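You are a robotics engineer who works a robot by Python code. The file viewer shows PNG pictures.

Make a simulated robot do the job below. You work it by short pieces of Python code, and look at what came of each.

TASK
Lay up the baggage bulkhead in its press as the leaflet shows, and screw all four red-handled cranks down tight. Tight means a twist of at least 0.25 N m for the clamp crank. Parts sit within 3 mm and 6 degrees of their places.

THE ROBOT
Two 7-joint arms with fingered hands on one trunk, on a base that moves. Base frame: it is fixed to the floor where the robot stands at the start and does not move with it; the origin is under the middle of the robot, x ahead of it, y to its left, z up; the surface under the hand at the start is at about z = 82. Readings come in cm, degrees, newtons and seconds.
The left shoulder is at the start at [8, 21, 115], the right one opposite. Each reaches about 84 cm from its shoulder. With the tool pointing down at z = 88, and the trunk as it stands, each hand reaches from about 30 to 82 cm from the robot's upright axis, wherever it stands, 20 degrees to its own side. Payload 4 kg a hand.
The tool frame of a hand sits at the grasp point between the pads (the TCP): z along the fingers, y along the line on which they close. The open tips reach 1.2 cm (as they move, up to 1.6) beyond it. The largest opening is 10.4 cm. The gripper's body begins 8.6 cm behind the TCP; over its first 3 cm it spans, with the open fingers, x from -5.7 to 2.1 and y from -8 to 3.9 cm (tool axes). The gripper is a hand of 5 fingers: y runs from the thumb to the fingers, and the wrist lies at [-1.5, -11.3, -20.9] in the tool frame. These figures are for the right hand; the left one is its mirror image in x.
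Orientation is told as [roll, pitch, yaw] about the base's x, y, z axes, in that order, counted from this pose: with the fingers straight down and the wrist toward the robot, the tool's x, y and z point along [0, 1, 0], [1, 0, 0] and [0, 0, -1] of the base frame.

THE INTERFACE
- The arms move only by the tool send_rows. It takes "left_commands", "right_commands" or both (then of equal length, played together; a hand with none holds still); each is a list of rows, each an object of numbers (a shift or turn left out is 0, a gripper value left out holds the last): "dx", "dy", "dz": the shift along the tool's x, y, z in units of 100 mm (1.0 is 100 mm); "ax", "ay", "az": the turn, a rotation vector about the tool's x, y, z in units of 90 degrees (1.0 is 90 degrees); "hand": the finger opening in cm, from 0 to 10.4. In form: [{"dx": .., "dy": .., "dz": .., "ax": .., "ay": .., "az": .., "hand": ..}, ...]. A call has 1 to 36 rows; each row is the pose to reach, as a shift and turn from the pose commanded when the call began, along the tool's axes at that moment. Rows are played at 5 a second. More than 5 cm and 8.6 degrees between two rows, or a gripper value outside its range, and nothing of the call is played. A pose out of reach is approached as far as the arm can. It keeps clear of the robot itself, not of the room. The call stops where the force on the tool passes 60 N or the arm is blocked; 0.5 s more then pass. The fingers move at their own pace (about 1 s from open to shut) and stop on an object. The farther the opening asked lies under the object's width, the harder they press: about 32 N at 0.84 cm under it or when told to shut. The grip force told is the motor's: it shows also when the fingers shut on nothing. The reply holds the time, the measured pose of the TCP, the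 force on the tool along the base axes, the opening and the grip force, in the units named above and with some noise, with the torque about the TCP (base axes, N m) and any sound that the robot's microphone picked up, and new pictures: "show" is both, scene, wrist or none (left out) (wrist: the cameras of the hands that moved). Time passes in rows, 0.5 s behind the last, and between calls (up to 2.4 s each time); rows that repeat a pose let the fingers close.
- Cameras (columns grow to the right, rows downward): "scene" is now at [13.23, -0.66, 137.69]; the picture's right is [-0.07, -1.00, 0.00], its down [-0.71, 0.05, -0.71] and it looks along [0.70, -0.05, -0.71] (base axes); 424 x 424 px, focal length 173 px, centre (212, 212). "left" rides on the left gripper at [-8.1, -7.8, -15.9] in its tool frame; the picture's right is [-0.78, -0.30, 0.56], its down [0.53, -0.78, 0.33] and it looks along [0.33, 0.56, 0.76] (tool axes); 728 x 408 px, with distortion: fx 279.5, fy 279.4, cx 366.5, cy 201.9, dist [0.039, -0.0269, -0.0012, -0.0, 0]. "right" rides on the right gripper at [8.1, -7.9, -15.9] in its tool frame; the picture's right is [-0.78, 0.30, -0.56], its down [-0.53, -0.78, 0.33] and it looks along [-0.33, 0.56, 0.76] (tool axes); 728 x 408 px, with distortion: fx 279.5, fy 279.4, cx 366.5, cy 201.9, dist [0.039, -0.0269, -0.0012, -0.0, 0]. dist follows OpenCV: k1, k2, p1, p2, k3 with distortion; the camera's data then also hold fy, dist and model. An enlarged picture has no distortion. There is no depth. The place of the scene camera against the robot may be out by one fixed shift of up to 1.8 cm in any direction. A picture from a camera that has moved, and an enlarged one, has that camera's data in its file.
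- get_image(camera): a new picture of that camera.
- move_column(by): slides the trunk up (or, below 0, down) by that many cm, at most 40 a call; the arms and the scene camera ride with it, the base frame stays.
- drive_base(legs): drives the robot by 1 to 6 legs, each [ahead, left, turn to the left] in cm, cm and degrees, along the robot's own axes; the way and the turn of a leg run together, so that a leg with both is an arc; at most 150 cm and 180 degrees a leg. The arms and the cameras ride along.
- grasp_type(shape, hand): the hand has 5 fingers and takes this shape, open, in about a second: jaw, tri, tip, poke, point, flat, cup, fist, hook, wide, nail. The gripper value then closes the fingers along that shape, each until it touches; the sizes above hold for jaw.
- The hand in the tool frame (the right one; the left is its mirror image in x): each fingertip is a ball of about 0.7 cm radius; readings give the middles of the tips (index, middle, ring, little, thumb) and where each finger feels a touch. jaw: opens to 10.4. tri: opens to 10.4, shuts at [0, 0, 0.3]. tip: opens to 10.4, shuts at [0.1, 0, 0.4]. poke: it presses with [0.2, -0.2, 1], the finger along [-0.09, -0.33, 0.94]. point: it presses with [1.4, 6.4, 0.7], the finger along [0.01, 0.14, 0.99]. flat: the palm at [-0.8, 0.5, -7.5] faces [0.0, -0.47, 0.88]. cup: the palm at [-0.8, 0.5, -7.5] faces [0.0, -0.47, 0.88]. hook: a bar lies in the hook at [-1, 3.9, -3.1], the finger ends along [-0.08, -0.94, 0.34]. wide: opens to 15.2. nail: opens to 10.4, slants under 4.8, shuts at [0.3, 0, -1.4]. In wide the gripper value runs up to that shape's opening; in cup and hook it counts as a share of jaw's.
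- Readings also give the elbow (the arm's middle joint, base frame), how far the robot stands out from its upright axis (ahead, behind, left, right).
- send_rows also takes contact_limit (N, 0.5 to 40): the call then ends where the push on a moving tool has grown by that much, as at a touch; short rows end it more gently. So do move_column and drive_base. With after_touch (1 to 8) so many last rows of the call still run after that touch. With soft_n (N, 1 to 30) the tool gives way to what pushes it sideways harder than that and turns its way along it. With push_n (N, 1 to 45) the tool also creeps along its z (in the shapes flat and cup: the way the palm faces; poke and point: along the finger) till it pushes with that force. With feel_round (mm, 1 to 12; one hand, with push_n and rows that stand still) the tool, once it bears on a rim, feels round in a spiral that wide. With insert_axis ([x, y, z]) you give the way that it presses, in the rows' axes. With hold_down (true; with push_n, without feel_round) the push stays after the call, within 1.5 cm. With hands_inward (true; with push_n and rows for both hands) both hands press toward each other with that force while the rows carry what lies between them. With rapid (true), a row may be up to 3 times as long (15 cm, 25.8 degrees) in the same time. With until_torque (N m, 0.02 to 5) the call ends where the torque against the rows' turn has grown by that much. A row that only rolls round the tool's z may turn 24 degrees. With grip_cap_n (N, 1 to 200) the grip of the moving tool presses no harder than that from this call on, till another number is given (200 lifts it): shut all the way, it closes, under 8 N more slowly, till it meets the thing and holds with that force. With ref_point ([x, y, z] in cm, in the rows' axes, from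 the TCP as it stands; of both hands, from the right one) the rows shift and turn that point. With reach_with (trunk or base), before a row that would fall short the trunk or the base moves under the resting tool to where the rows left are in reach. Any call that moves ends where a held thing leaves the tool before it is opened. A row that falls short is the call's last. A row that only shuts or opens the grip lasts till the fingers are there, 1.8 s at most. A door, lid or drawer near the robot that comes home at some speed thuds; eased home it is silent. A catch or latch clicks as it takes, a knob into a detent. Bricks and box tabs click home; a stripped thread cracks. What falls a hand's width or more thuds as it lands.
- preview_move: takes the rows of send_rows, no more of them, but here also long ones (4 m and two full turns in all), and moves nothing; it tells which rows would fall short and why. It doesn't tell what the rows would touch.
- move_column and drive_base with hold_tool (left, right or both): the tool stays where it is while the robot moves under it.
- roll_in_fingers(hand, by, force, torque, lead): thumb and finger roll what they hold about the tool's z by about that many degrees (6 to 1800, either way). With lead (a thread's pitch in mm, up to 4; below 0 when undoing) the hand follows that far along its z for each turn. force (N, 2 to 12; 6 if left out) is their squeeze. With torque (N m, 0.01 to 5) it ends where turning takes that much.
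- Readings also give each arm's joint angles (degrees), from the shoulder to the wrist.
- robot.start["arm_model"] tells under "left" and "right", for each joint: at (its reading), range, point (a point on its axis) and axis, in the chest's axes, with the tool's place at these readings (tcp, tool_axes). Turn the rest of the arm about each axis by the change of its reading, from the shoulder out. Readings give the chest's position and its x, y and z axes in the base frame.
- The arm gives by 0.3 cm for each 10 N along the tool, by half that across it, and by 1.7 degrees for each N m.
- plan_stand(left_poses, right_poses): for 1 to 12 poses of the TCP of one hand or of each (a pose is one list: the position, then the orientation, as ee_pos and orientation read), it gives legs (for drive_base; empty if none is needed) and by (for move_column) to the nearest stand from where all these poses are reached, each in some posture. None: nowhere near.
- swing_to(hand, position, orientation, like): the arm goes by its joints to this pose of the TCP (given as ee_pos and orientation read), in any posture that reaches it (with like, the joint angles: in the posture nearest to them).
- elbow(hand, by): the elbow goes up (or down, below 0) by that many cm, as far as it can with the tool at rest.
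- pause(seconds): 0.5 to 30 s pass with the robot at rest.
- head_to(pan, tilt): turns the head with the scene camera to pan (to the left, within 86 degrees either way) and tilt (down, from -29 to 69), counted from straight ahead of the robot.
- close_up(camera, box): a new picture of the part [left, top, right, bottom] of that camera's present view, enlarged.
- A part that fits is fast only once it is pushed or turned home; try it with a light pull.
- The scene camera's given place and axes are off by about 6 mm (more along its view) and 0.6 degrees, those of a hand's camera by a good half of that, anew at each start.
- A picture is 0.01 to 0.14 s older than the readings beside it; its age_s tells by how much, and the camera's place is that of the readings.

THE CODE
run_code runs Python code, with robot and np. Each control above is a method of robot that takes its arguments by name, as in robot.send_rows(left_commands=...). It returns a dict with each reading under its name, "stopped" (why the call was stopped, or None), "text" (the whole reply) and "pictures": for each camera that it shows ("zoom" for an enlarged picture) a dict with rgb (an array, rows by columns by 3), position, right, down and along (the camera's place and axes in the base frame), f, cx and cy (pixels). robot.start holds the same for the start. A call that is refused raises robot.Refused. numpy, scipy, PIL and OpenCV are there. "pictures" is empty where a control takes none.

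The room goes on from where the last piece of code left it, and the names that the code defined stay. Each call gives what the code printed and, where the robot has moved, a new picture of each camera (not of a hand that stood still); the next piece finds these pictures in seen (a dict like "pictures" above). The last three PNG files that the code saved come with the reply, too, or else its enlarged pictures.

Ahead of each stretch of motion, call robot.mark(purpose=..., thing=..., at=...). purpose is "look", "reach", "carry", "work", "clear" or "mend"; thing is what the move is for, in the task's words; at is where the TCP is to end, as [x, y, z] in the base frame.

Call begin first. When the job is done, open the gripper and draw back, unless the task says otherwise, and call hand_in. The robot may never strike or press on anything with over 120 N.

Request:
begin()

```text
The code runs in /workdir/runs/start0.
time: 0.0
left_ee_pos: [55.11, 26.88, 111.29]
left_orientation: [0.0, 0.2, 0.0]
left_force: [0.3, -0.4, 0.2]
left_wrist_torque: [-0.01, -0.03, -0.02]
left_opening: 10.41
left_gripper_force: 0.0
left_shape: jaw
left_fingertips: [[-0.62, 5.83, 0.26], [1.02, 5.85, 0.37], [2.84, 6.09, 0.01], [4.25, 5.71, -1.98], [0.06, -5.89, 0.16]]
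left_joint angles: [31.3, 75.5, -25.6, 88.8, 38.4, -115.5, 15.5]
left_elbow: [32.05, 36.63, 105.65]
right_ee_pos: [54.56, -22.82, 108.63]
right_orientation: [0.0, 0.1, 0.1]
right_force: [1.0, 0.3, 0.1]
right_wrist_torque: [-0.03, -0.04, 0.01]
right_opening: 10.33
right_gripper_force: 0.0
right_shape: jaw
right_fingertips: [[0.57, 5.84, 0.32], [-1.14, 5.99, 0.38], [-2.79, 5.92, 0.06], [-4.3, 5.65, -1.83], [0.06, -5.9, 0.24]]
right_joint angles: [27.5, 70.9, -28.2, 94.1, 35.1, -115.5, 20.5]
right_elbow: [32.38, -34.56, 103.59]
trunk travel left (down, up): [-52.5, 31.5]
robot x, y, heading: [0.21, -0.2, -0.0]
stands out: [62.7, 27.0, 43.5, 41.6]
chest position: [0.42, -0.02, 114.95]
chest axes: [[1.0, 0.0, -0.0031], [0.0, 1.0, -0.0001], [0.0031, 0.0001, 1.0]]
head pan, tilt: [-3.9, 44.9]
at 0 s; pictures: scene, right, left
```

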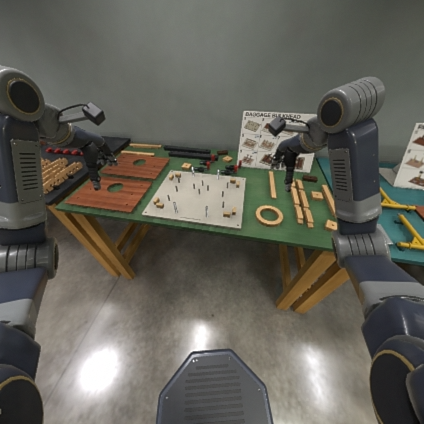

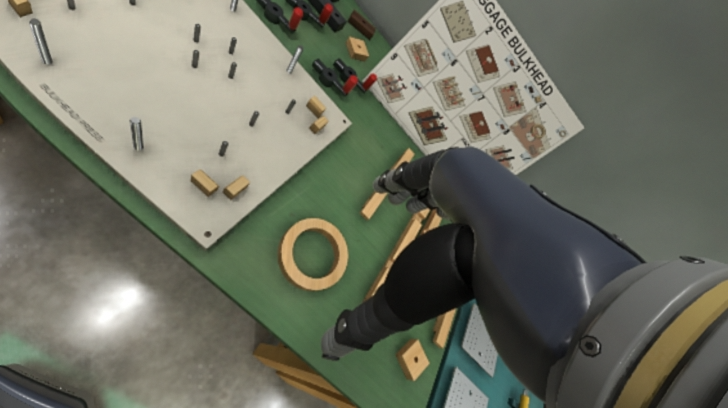

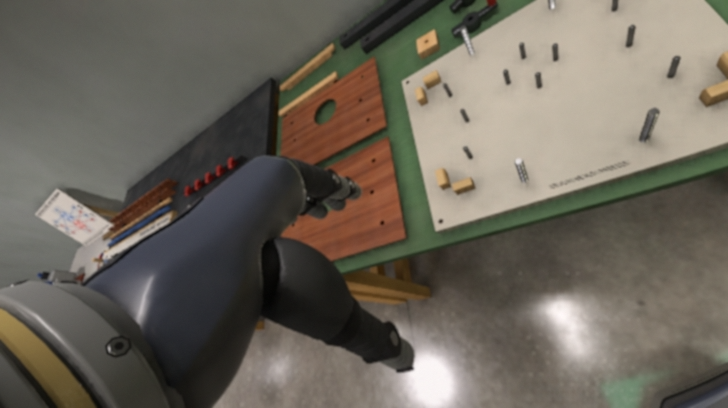

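```python
from PIL import Image
import json
print(robot.start.keys())
print(robot.start['arm_model'])
for k,v in robot.start['pictures'].items():
    print(k,{a:(b if a!='rgb' else b.shape) for a,b in v.items()})
r=robot.close_up(camera='scene',box=[235,100,320,185])
print({a:(b if a!='rgb' else b.shape) for a,b in r['pictures']['zoom'].items()})
r=robot.close_up(camera='right',box=[365,0,590,200])
print(r['text'])
```

```text
dict_keys(['stopped', 'text', 'time', 'left_ee_pos', 'left_orientation', 'left_force', 'left_wrist_torque', 'left_opening', 'left_gripper_force', 'left_shape', 'left_fingertips', 'left_joint angles', 'left_elbow', 'right_ee_pos', 'right_orientation', 'right_force', 'right_wrist_torque', 'right_opening', 'right_gripper_force', 'right_shape', 'right_fingertips', 'right_joint angles', 'right_elbow', 'trunk travel left (down, up)', 'robot x, y, heading', 'stands out', 'chest position', 'chest axes', 'head pan, tilt', 'pictures', 'arm_model'])
{'left': {'at': [31.27, 75.51, -25.57, 88.85, 38.36, -115.52, 15.54], 'range': [[-107.0, 107.0], [-66.0, 124.0], [-147.0, 147.0], [2.0, 147.0], [-164.0, 164.0], [-115.0, 115.0], [-172.0, 172.0]], 'point': [[7.62, 20.99, 7.04], [7.64, 20.99, 0.04], [15.1, 25.51, -2.19], [31.66, 36.57, -9.14], [34.16, 33.23, -0.26], [42.95, 28.3, 17.48], [47.19, 28.3, 11.91]], 'axis': [[-0.0031, -0.0001, 1.0], [0.5191, -0.8547, 0.0015], [-0.8283, -0.5026, 0.2475], [0.3773, -0.827, -0.4169], [-0.4308, 0.2418, -0.8695], [-0.213, -0.9635, -0.1624], [-0.6058, -0.0002, 0.7956]], 'slides': [False, False, False, False, False, False, False], 'tcp': [54.4, 26.81, -3.39], 'tool_axes': [[-0.0001, 1.0, 0.0001], [1.0, 0.0001, 0.005], [0.005, 0.0001, -1.0]]}, 'right': {'at': [27.52, 70.86, -28.16, 94.06, 35.11, -115.53, 20.5], 'range': [[-107.0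, 107.0], [-66.0, 124.0], [-147.0, 147.0], [2.0, 147.0], [-164.0, 164.0], [-115.0, 115.0], [-172.0, 172.0]], 'point': [[7.62, -21.01, 7.03], [7.64, -21.01, 0.03], [15.19, -24.94, -2.9], [31.86, -34.68, -11.4], [34.07, -30.82, -2.66], [42.46, -24.39, 14.79], [46.7, -24.39, 9.22]], 'axis': [[0.0031, 0.0001, -1.0], [-0.462, -0.8869, -0.0015], [0.8388, -0.4364, -0.3254], [-0.2714, -0.8535, 0.4449], [0.4113, 0.315, 0.8553], [0.2784, -0.937, 0.2112], [0.6059, 0.0007, -0.7955]], 'slides': [False, False, False, False, False, False, False], 'tcp': [53.92, -22.87, -6.07], 'tool_axes': [[0.0002, 1.0, 0.0011], [1.0, -0.0002, 0.0052], [0.0052, 0.0011, -1.0]]}}
scene {'position': array([ 13.23,  -0.66, 137.69]), 'right': array([-6.840e-02, -9.977e-01,  3.000e-04]), 'down': array([-0.7067,  0.0482, -0.7059]), 'along': array([ 0.7042, -0.0485, -0.7084]), 'f': 173.0, 'cx': 212.0, 'cy': 212.0, 'age_s': 0.042, 'rgb': (424, 424, 3)}
right {'position': array([ 46.72, -14.86, 124.52]), 'right': array([ 0.2957, -0.7768,  0.556 ]), 'down': array([-0.7779, -0.5336, -0.3319]), 'along': array([ 0.5545, -0.3344, -0.762 ]), 'f': 279.5, 'cx': 366.5, 'cy': 201.9, 'fy': 279.4, 'dist': array([ 0.039 , -0.0269, -0.0012, -0.    ,  0.    ]), 'model': 'radial', 'age_s': 0.036, 'rgb': (408, 728, 3)}
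left {'position': array([ 47.42,  18.74, 127.08]), 'right': array([-0.296 , -0.7768, -0.5557]), 'down': array([-0.7786,  0.5333, -0.3307]), 'along': array([ 0.5533,  0.3348, -0.7627]), 'f': 279.5, 'cx': 366.5, 'cy': 201.9, 'fy': 279.4, 'dist': array([ 0.039 , -0.0269, -0.0012, -0.    ,  0.    ]), 'model': 'radial', 'age_s': 0.049, 'rgb': (408, 728, 3)}
{'position': array([ 13.23,  -0.66, 137.69]), 'right': array([-6.840e-02, -9.977e-01,  3.000e-04]), 'down': array([-0.7067,  0.0482, -0.7059]), 'along': array([ 0.7042, -0.0485, -0.7084]), 'f': 862.9, 'cx': -114.7, 'cy': 558.7, 'age_s': 0.042, 'rgb': (424, 424, 3)}
2.07 times; it has an f, cx and cy of its own
at 0 s; pictures: 002_zoom.png, 003_zoom.png
```

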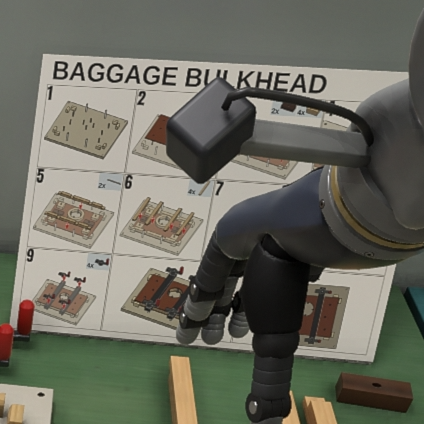

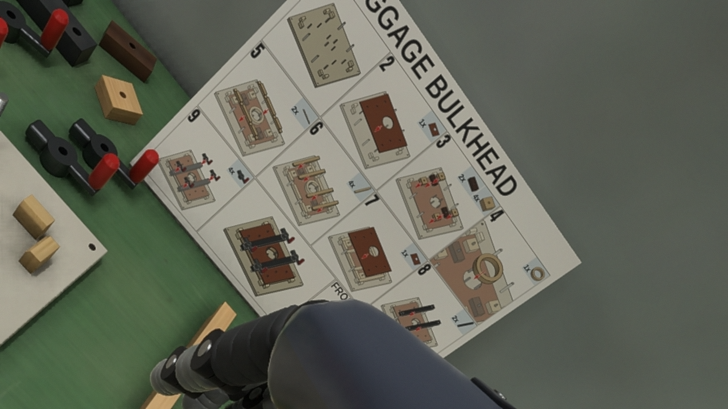

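```python
import cv2
def zoom(cam,box):
    r=robot.close_up(camera=cam,box=[int(round(b)) for b in box])
    return r['pictures']['zoom']
def save(img,name):
    Image.fromarray(np.ascontiguousarray(img)).save(name)
def rot(img,ang,scale=1.0):
    h,w=img.shape[:2]
    n=int(max(h,w)*scale*1.05)
    M=cv2.getRotationMatrix2D((w/2,h/2),ang,scale); M[0,2]+=n/2-w/2; M[1,2]+=n/2-h/2
    return cv2.warpAffine(img,M,(n,n),flags=cv2.INTER_CUBIC)
z1=zoom('right',[430,0,510,70]); print(z1['rgb'].shape)
save(rot(z1['rgb'],55,1.4),'a.png')
z2=zoom('right',[465,35,545,105])
save(rot(z2['rgb'],55,1.4),'b.png')
z3=zoom('right',[495,90,575,160])
save(rot(z3['rgb'],55,1.4),'c.png')
```

```text
(409, 728, 3)
at 0 s; pictures: a.png, b.png, c.png
```

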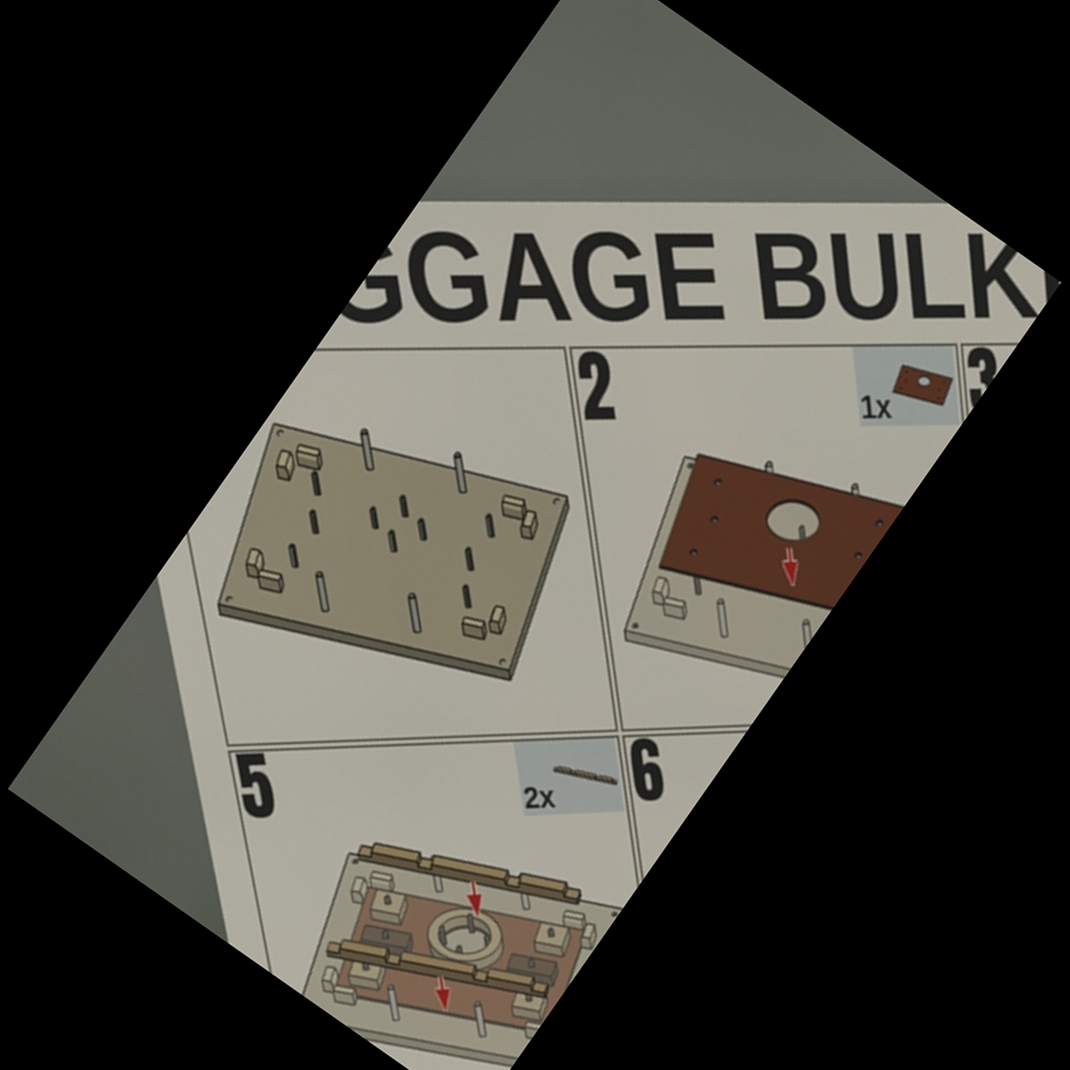

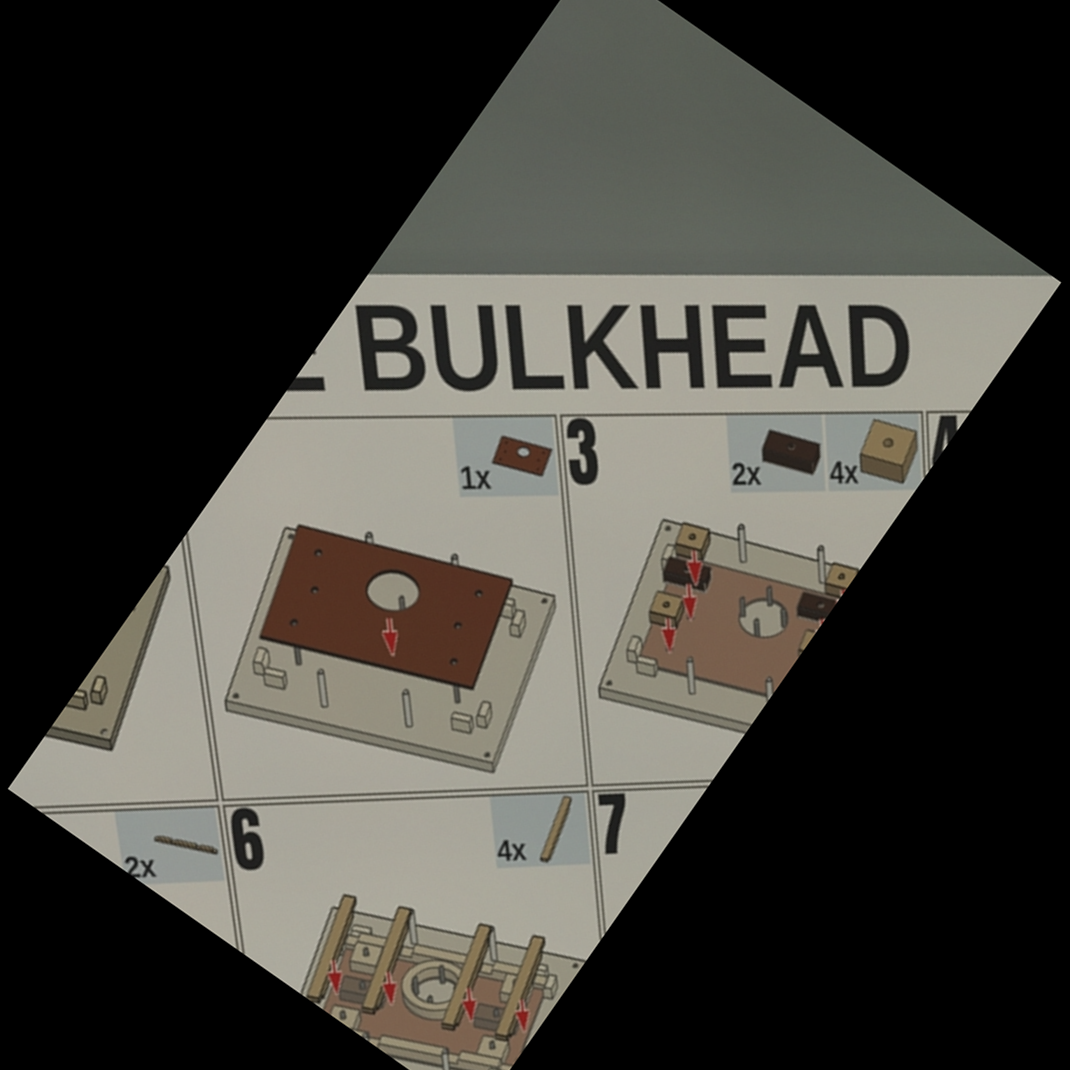

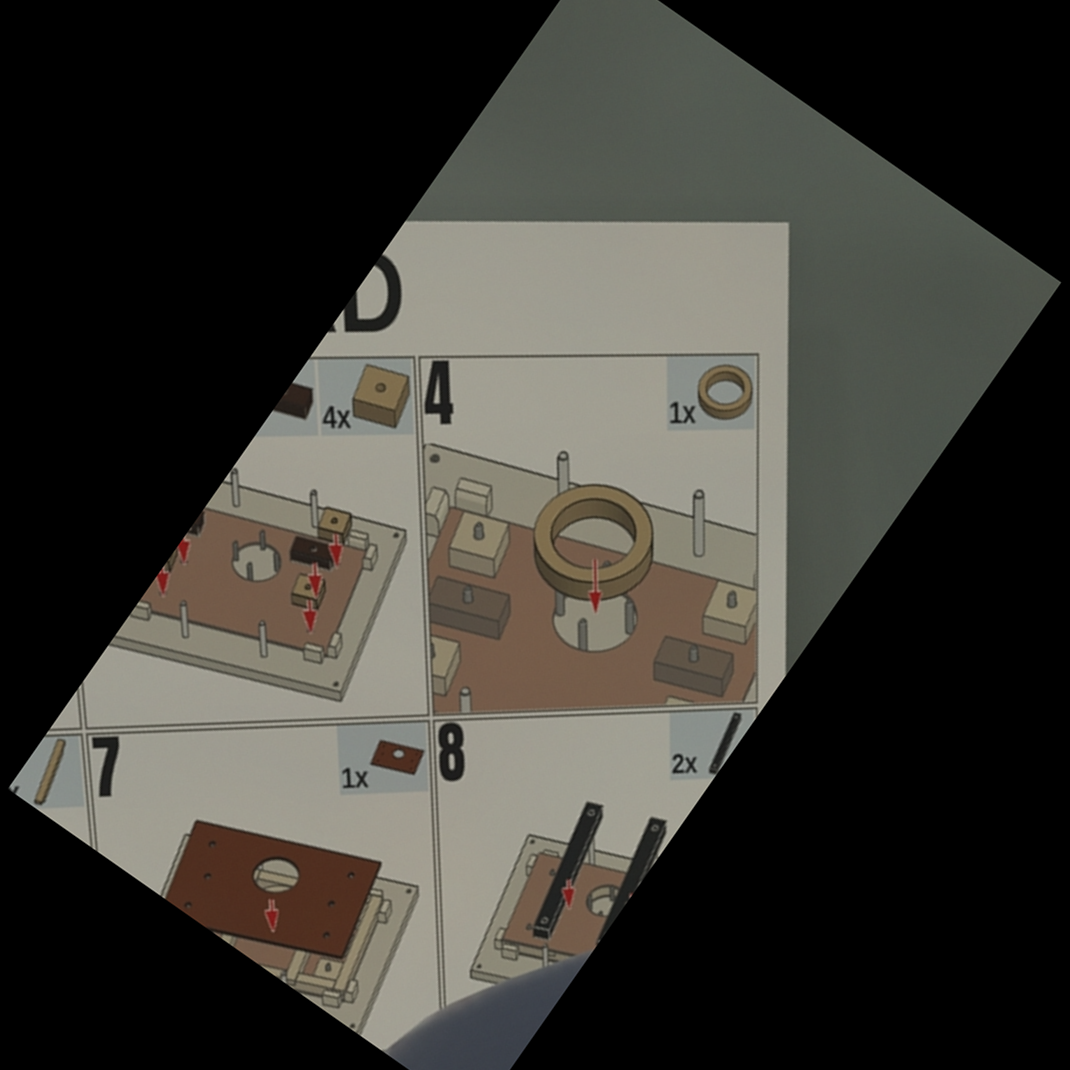

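```python
def Rcam(p): return np.array([p['right'],p['down'],p['along']],float)
def proj(p,X):
    X=np.asarray(X,float); c=(X-p['position'])@Rcam(p).T
    x=c[...,0]/c[...,2]; y=c[...,1]/c[...,2]
    if 'dist' in p and p['dist'] is not None:
        k1,k2,p1,p2,k3=p['dist']; r2=x*x+y*y; g=1+k1*r2+k2*r2*r2+k3*r2**3
        x,y=x*g+2*p1*x*y+p2*(r2+2*x*x), y*g+p1*(r2+2*y*y)+2*p2*x*y
    return np.stack([p['f']*x+p['cx'],p.get('fy',p['f'])*y+p['cy']],-1)
def ray(p,u,v):
    x=(u-p['cx'])/p['f']; y=(v-p['cy'])/p.get('fy',p['f'])
    if 'dist' in p and p['dist'] is not None:
        k1,k2,p1,p2,k3=p['dist']; x0,y0=x,y
        for i in range(20):
            r2=x*x+y*y; g=1+k1*r2+k2*r2*r2+k3*r2**3
            x=(x0-2*p1*x*y-p2*(r2+2*x*x))/g; y=(y0-p1*(r2+2*y*y)-2*p2*x*y)/g
    d=np.array([x,y,1.0])@Rcam(p); return d/np.linalg.norm(d)
def onz(p,u,v,z):
    d=ray(p,u,v); return p['position']+d*(z-p['position'][2])/d[2]
def tiles(cam,box,size=None):
    if cam=='scene': w,h,W,H=72,72,424,424
    else: w,h,W,H=122,68,728,408
    if size: w,h=size
    out=[]
    l,t,r,b=box
    nx=max(1,int(np.ceil((r-l-6)/(w-6)))); ny=max(1,int(np.ceil((b-t-6)/(h-6))))
    for j in range(ny):
        for i in range(nx):
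            x0=min(max(0,l+i*(w-6)),W-w); y0=min(max(0,t+j*(h-6)),H-h)
            out.append(zoom(cam,[x0,y0,x0+w,y0+h]))
    return out
def render(ts,X):
    # X: HxWx3 world points
    acc=np.zeros(X.shape[:2]+(3,),np.float32); ws=np.zeros(X.shape[:2],np.float32)
    for p in ts:
        uv=proj(p,X).astype(np.float32); h,w=p['rgb'].shape[:2]
        front=((X-p['position'])@p['along'])>0
        m=np.minimum(np.minimum(uv[...,0],w-1-uv[...,0]),np.minimum(uv[...,1],h-1-uv[...,1]))
        wt=np.clip(m,0,15)*front
        if wt.max()<=0: continue
        im=cv2.remap(p['rgb'],uv[...,0]-0.5,uv[...,1]-0.5,cv2.INTER_CUBIC).astype(np.float32)
        acc+=im*wt[...,None]; ws+=wt
    return np.clip(acc/np.maximum(ws,1e-6)[...,None],0,255).astype(np.uint8)
LT=tiles('right',[360,0,590,190])
P0=robot.start['pictures']
# leaflet plane from corners
pr=P0['right']; ps=P0['scene']
def tri(obs):
    A=np.zeros((3,3)); b=np.zeros(3)
    for p,u,v in obs:
        d=ray(p,u,v); M=np.eye(3)-np.outer(d,d); A+=M; b+=M@p['position']
    X=np.linalg.solve(A,b)
    return X,[np.round(proj(p,X)-[u,v],1) for p,u,v in obs]
print(tri([(pr,583,127),(ps,235+410/4.99,100+72/4.99)]))
print(tri([(pr,365,82),(ps,235+10/4.99,100+338/4.99)]))
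print(tri([(pr,205,248),(ps,241,228)]))
print(tri([(P0['left'],436,231),(ps,142,214)]))
print(tri([(P0['left'],402,81),(ps,170,170)]))
print(tri([(pr,351,122),(ps,246,178)]))
```

```text
(array([ 98.31776924, -55.69234065, 112.11848545]), [array([ 3.3, -3.4]), array([0. , 1.7])])
(array([106.0531175 , -22.07559694,  82.17995026]), [array([-0.1,  2.2]), array([-0.5, -0.6])])
(array([ 55.27978835, -14.43018276,  86.08921419]), [array([1.8, 2.6]), array([-0.9, -0.4])])
(array([65.88428687, 26.55294585, 85.03065738]), [array([ 4.3, -6.1]), array([-2.9,  1. ])])
(array([103.92334097,  18.60520231,  82.18753831]), [array([ 0.3, -4.9]), array([-1. ,  1.4])])
(array([ 85.70054491, -22.42056962,  88.2869536 ]), [array([0.6, 2.6]), array([-0.7, -0.5])])
at 0 s; pictures: 010_zoom.png, 011_zoom.png, 012_zoom.png
```

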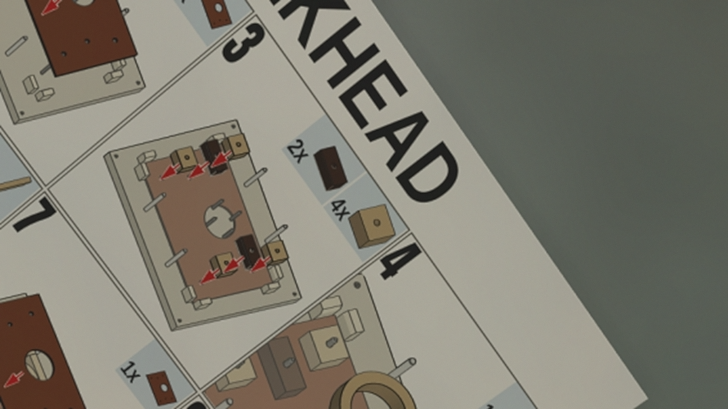

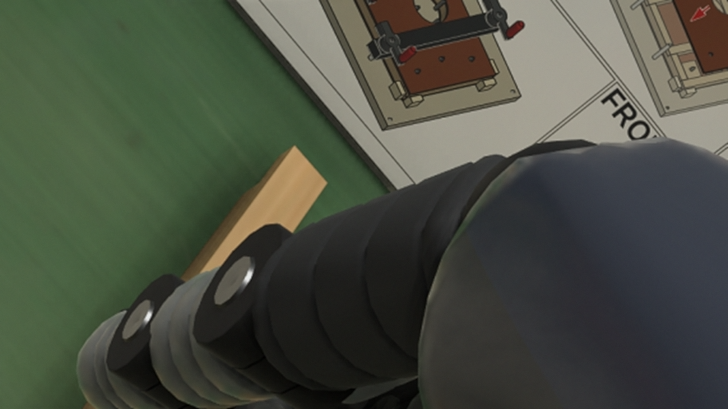

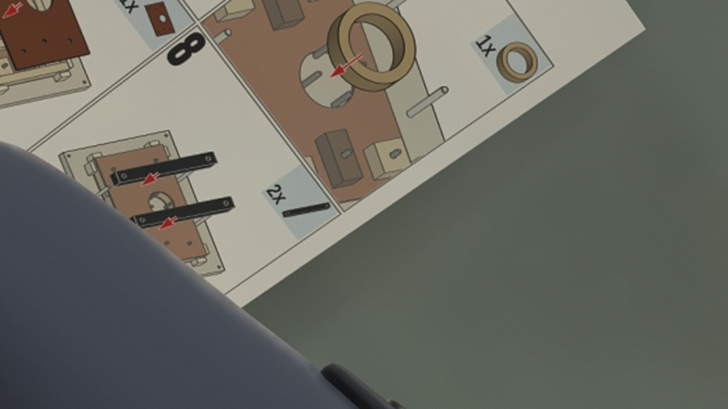

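```python
def plane_pt(p,u,v,P,n):
    d=ray(p,u,v); return p['position']+d*((P-p['position'])@n)/(d@n)
# rectify leaflet through a homography in right camera's normalized coordinates
def rect_quad(ts,p,quad,W,H):
    D=[ray(p,u,v)@Rcam(p).T for u,v in quad]; D=np.array([d[:2]/d[2] for d in D],np.float32)
    Hm=cv2.getPerspectiveTransform(np.array([[0,0],[W,0],[W,H],[0,H]],np.float32),D)
    g=np.stack(np.meshgrid(np.arange(W),np.arange(H)),-1).astype(np.float32)
    q=cv2.perspectiveTransform(g,Hm)
    X=p['position']+np.concatenate([q,np.ones((H,W,1))],-1)@Rcam(p)*50
    return render(ts,X)
im=rect_quad(LT,pr,[(466,-27),(585,127),(465,213),(364,82)],2000,1500)
save(im[150:1000,:1100],'a.png'); save(im[150:1000,900:],'b.png'); save(im[850:,:1500],'c.png')
```

```text
at 0 s; pictures: a.png, b.png, c.png
```

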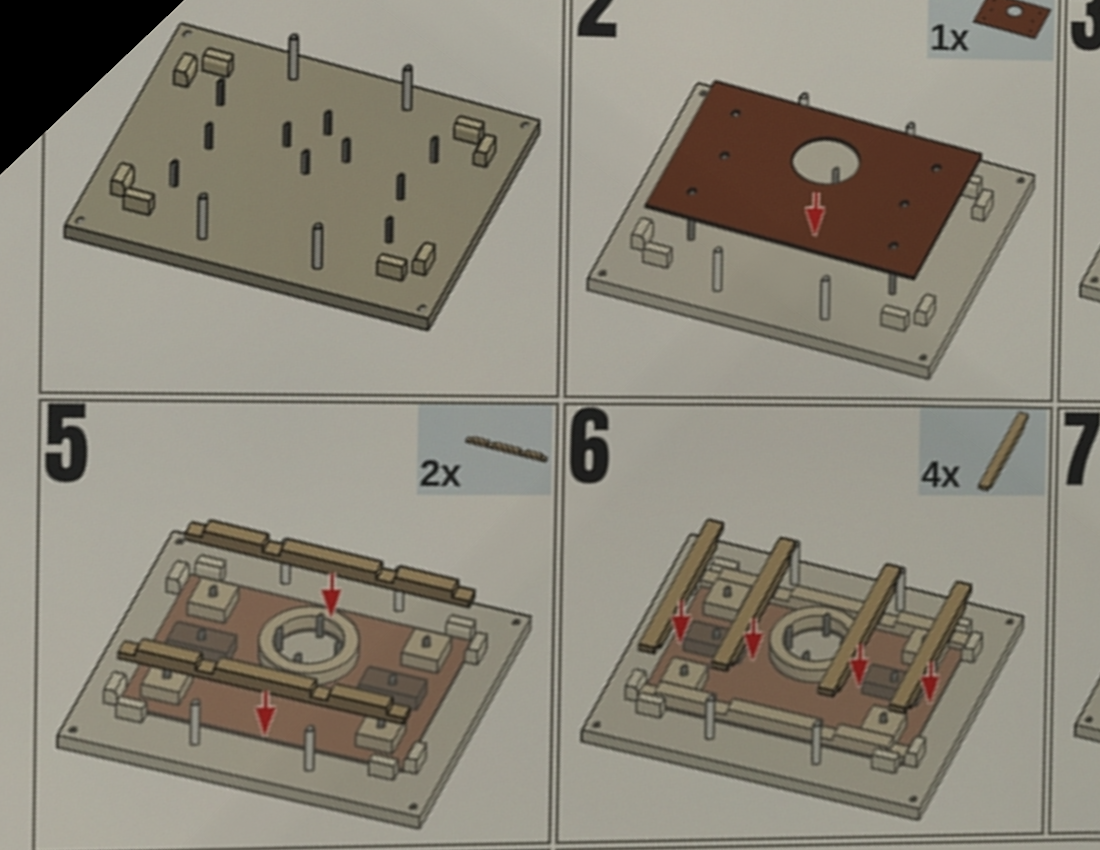

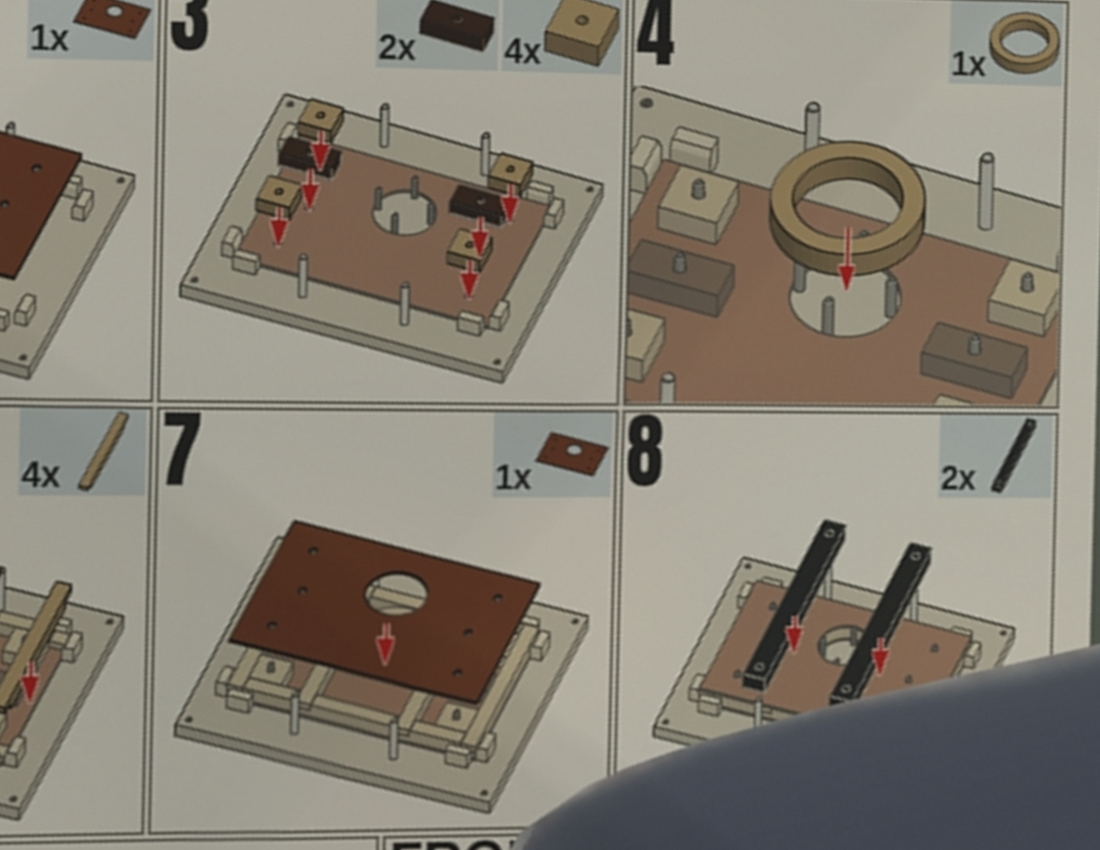

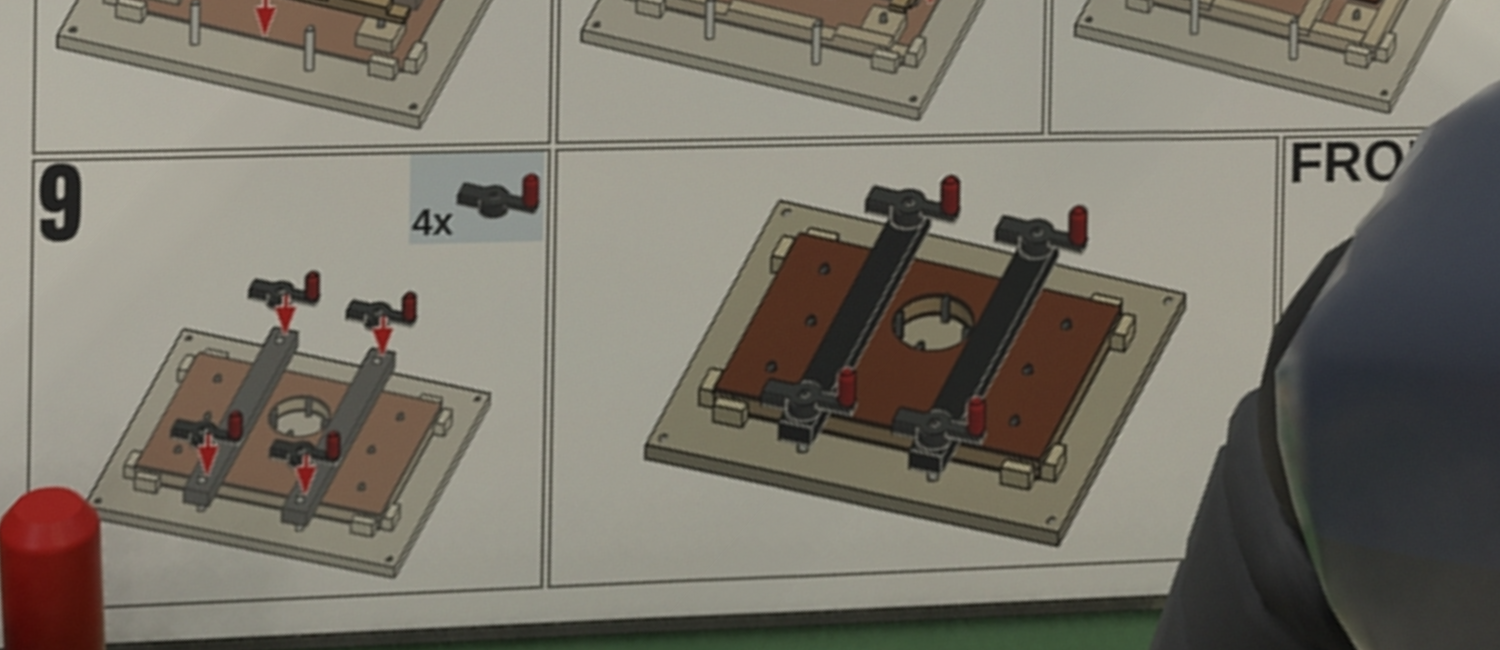

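```python
ST0=tiles('scene',[45,130,350,255])
def ortho(ts,xr,yr,z,s=20,grid=5):
    xs=np.arange(xr[1],xr[0],-1/s); ys=np.arange(yr[1],yr[0],-1/s)
    X=np.stack([np.repeat(xs[:,None],len(ys),1),np.repeat(ys[None,:],len(xs),0),np.full((len(xs),len(ys)),float(z))],-1)
    im=np.ascontiguousarray(render(ts,X))
    if grid:
        for x in np.arange(np.ceil(xr[0]/grid)*grid,xr[1],grid):
            r=int(round((xr[1]-x)*s)); cv2.line(im,(0,r),(12,r),(0,255,255),1); cv2.putText(im,'%g'%x,(14,r+4),0,0.4,(0,255,255),1)
            for y in np.arange(np.ceil(yr[0]/grid)*grid,yr[1],grid):
                c=int(round((yr[1]-y)*s)); cv2.drawMarker(im,(c,r),(0,255,255),cv2.MARKER_CROSS,5,1)
        for y in np.arange(np.ceil(yr[0]/grid)*grid,yr[1],grid):
            c=int(round((yr[1]-y)*s)); cv2.putText(im,'%g'%y,(c-8,12),0,0.4,(0,255,255),1)
    return im
save(ortho(ST0,(50,125),(-70,75),82,s=11,grid=10),'a.png')
def persp(ts,p,box,k):
    l,t,r,b=box
    u,v=np.meshgrid(np.arange(l,r,1/k),np.arange(t,b,1/k))
    D=np.stack([(u-p['cx'])/p['f'],(v-p['cy'])/p['f'],np.ones_like(u)],-1)@Rcam(p)
    return render(ts,p['position']+50*D)
save(persp(ST0,ps,(45,130,200,235),8),'b.png')
save(persp(ST0,ps,(190,130,345,245),8),'c.png')
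```

```text
at 0 s; pictures: a.png, b.png, c.png
```

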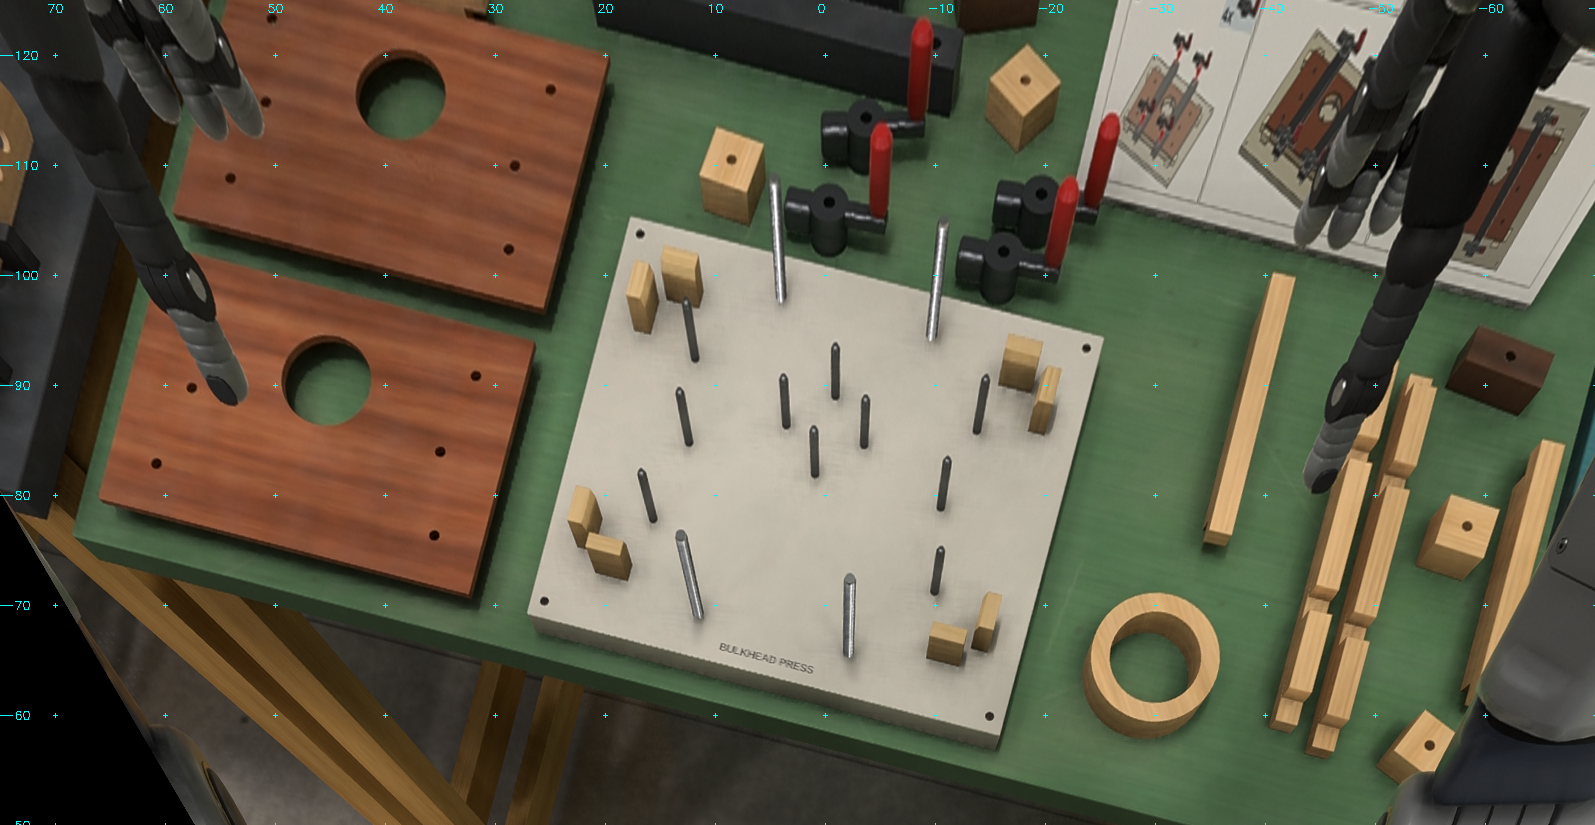

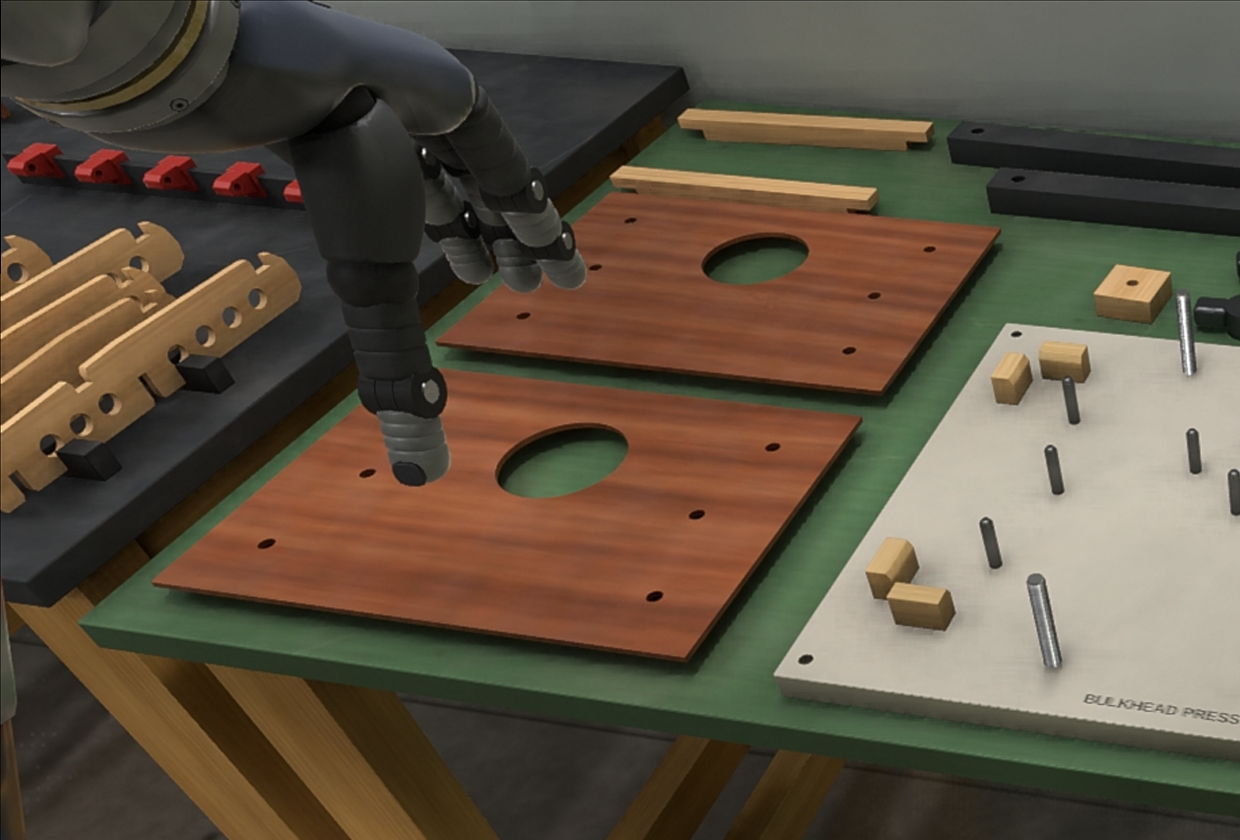

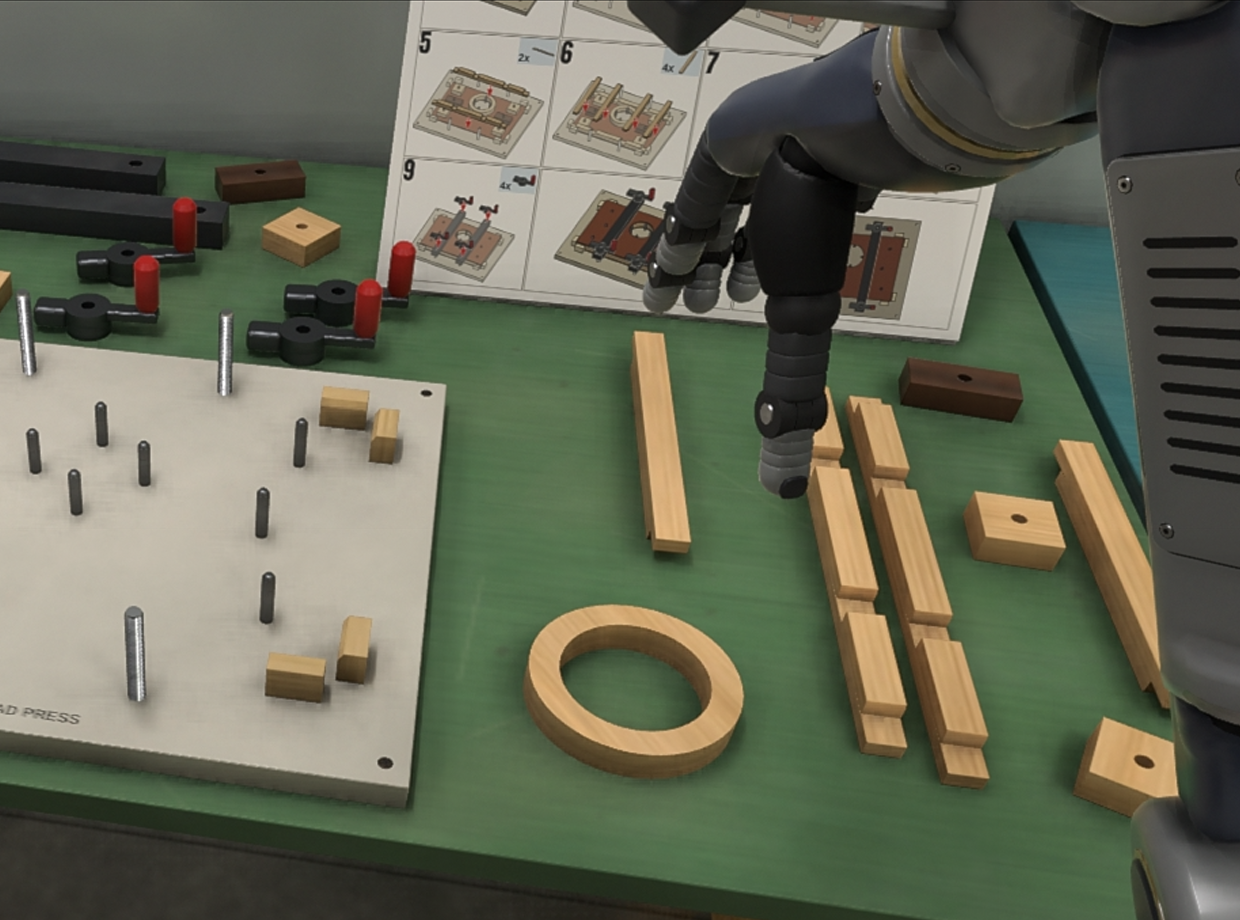

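```python
pl=P0['left']
LT0=tiles('left',[270,0,728,275])
RT0=tiles('right',[0,0,470,385])
save(ortho(LT0,(55,135),(-15,70),83,s=14,grid=10),'a.png')
save(ortho(RT0,(40,125),(-70,25),83,s=13,grid=10),'b.png')
save(persp(LT0,pl,(270,30,450,270),5),'c.png')
```

```text
at 0 s; pictures: a.png, b.png, c.png
```

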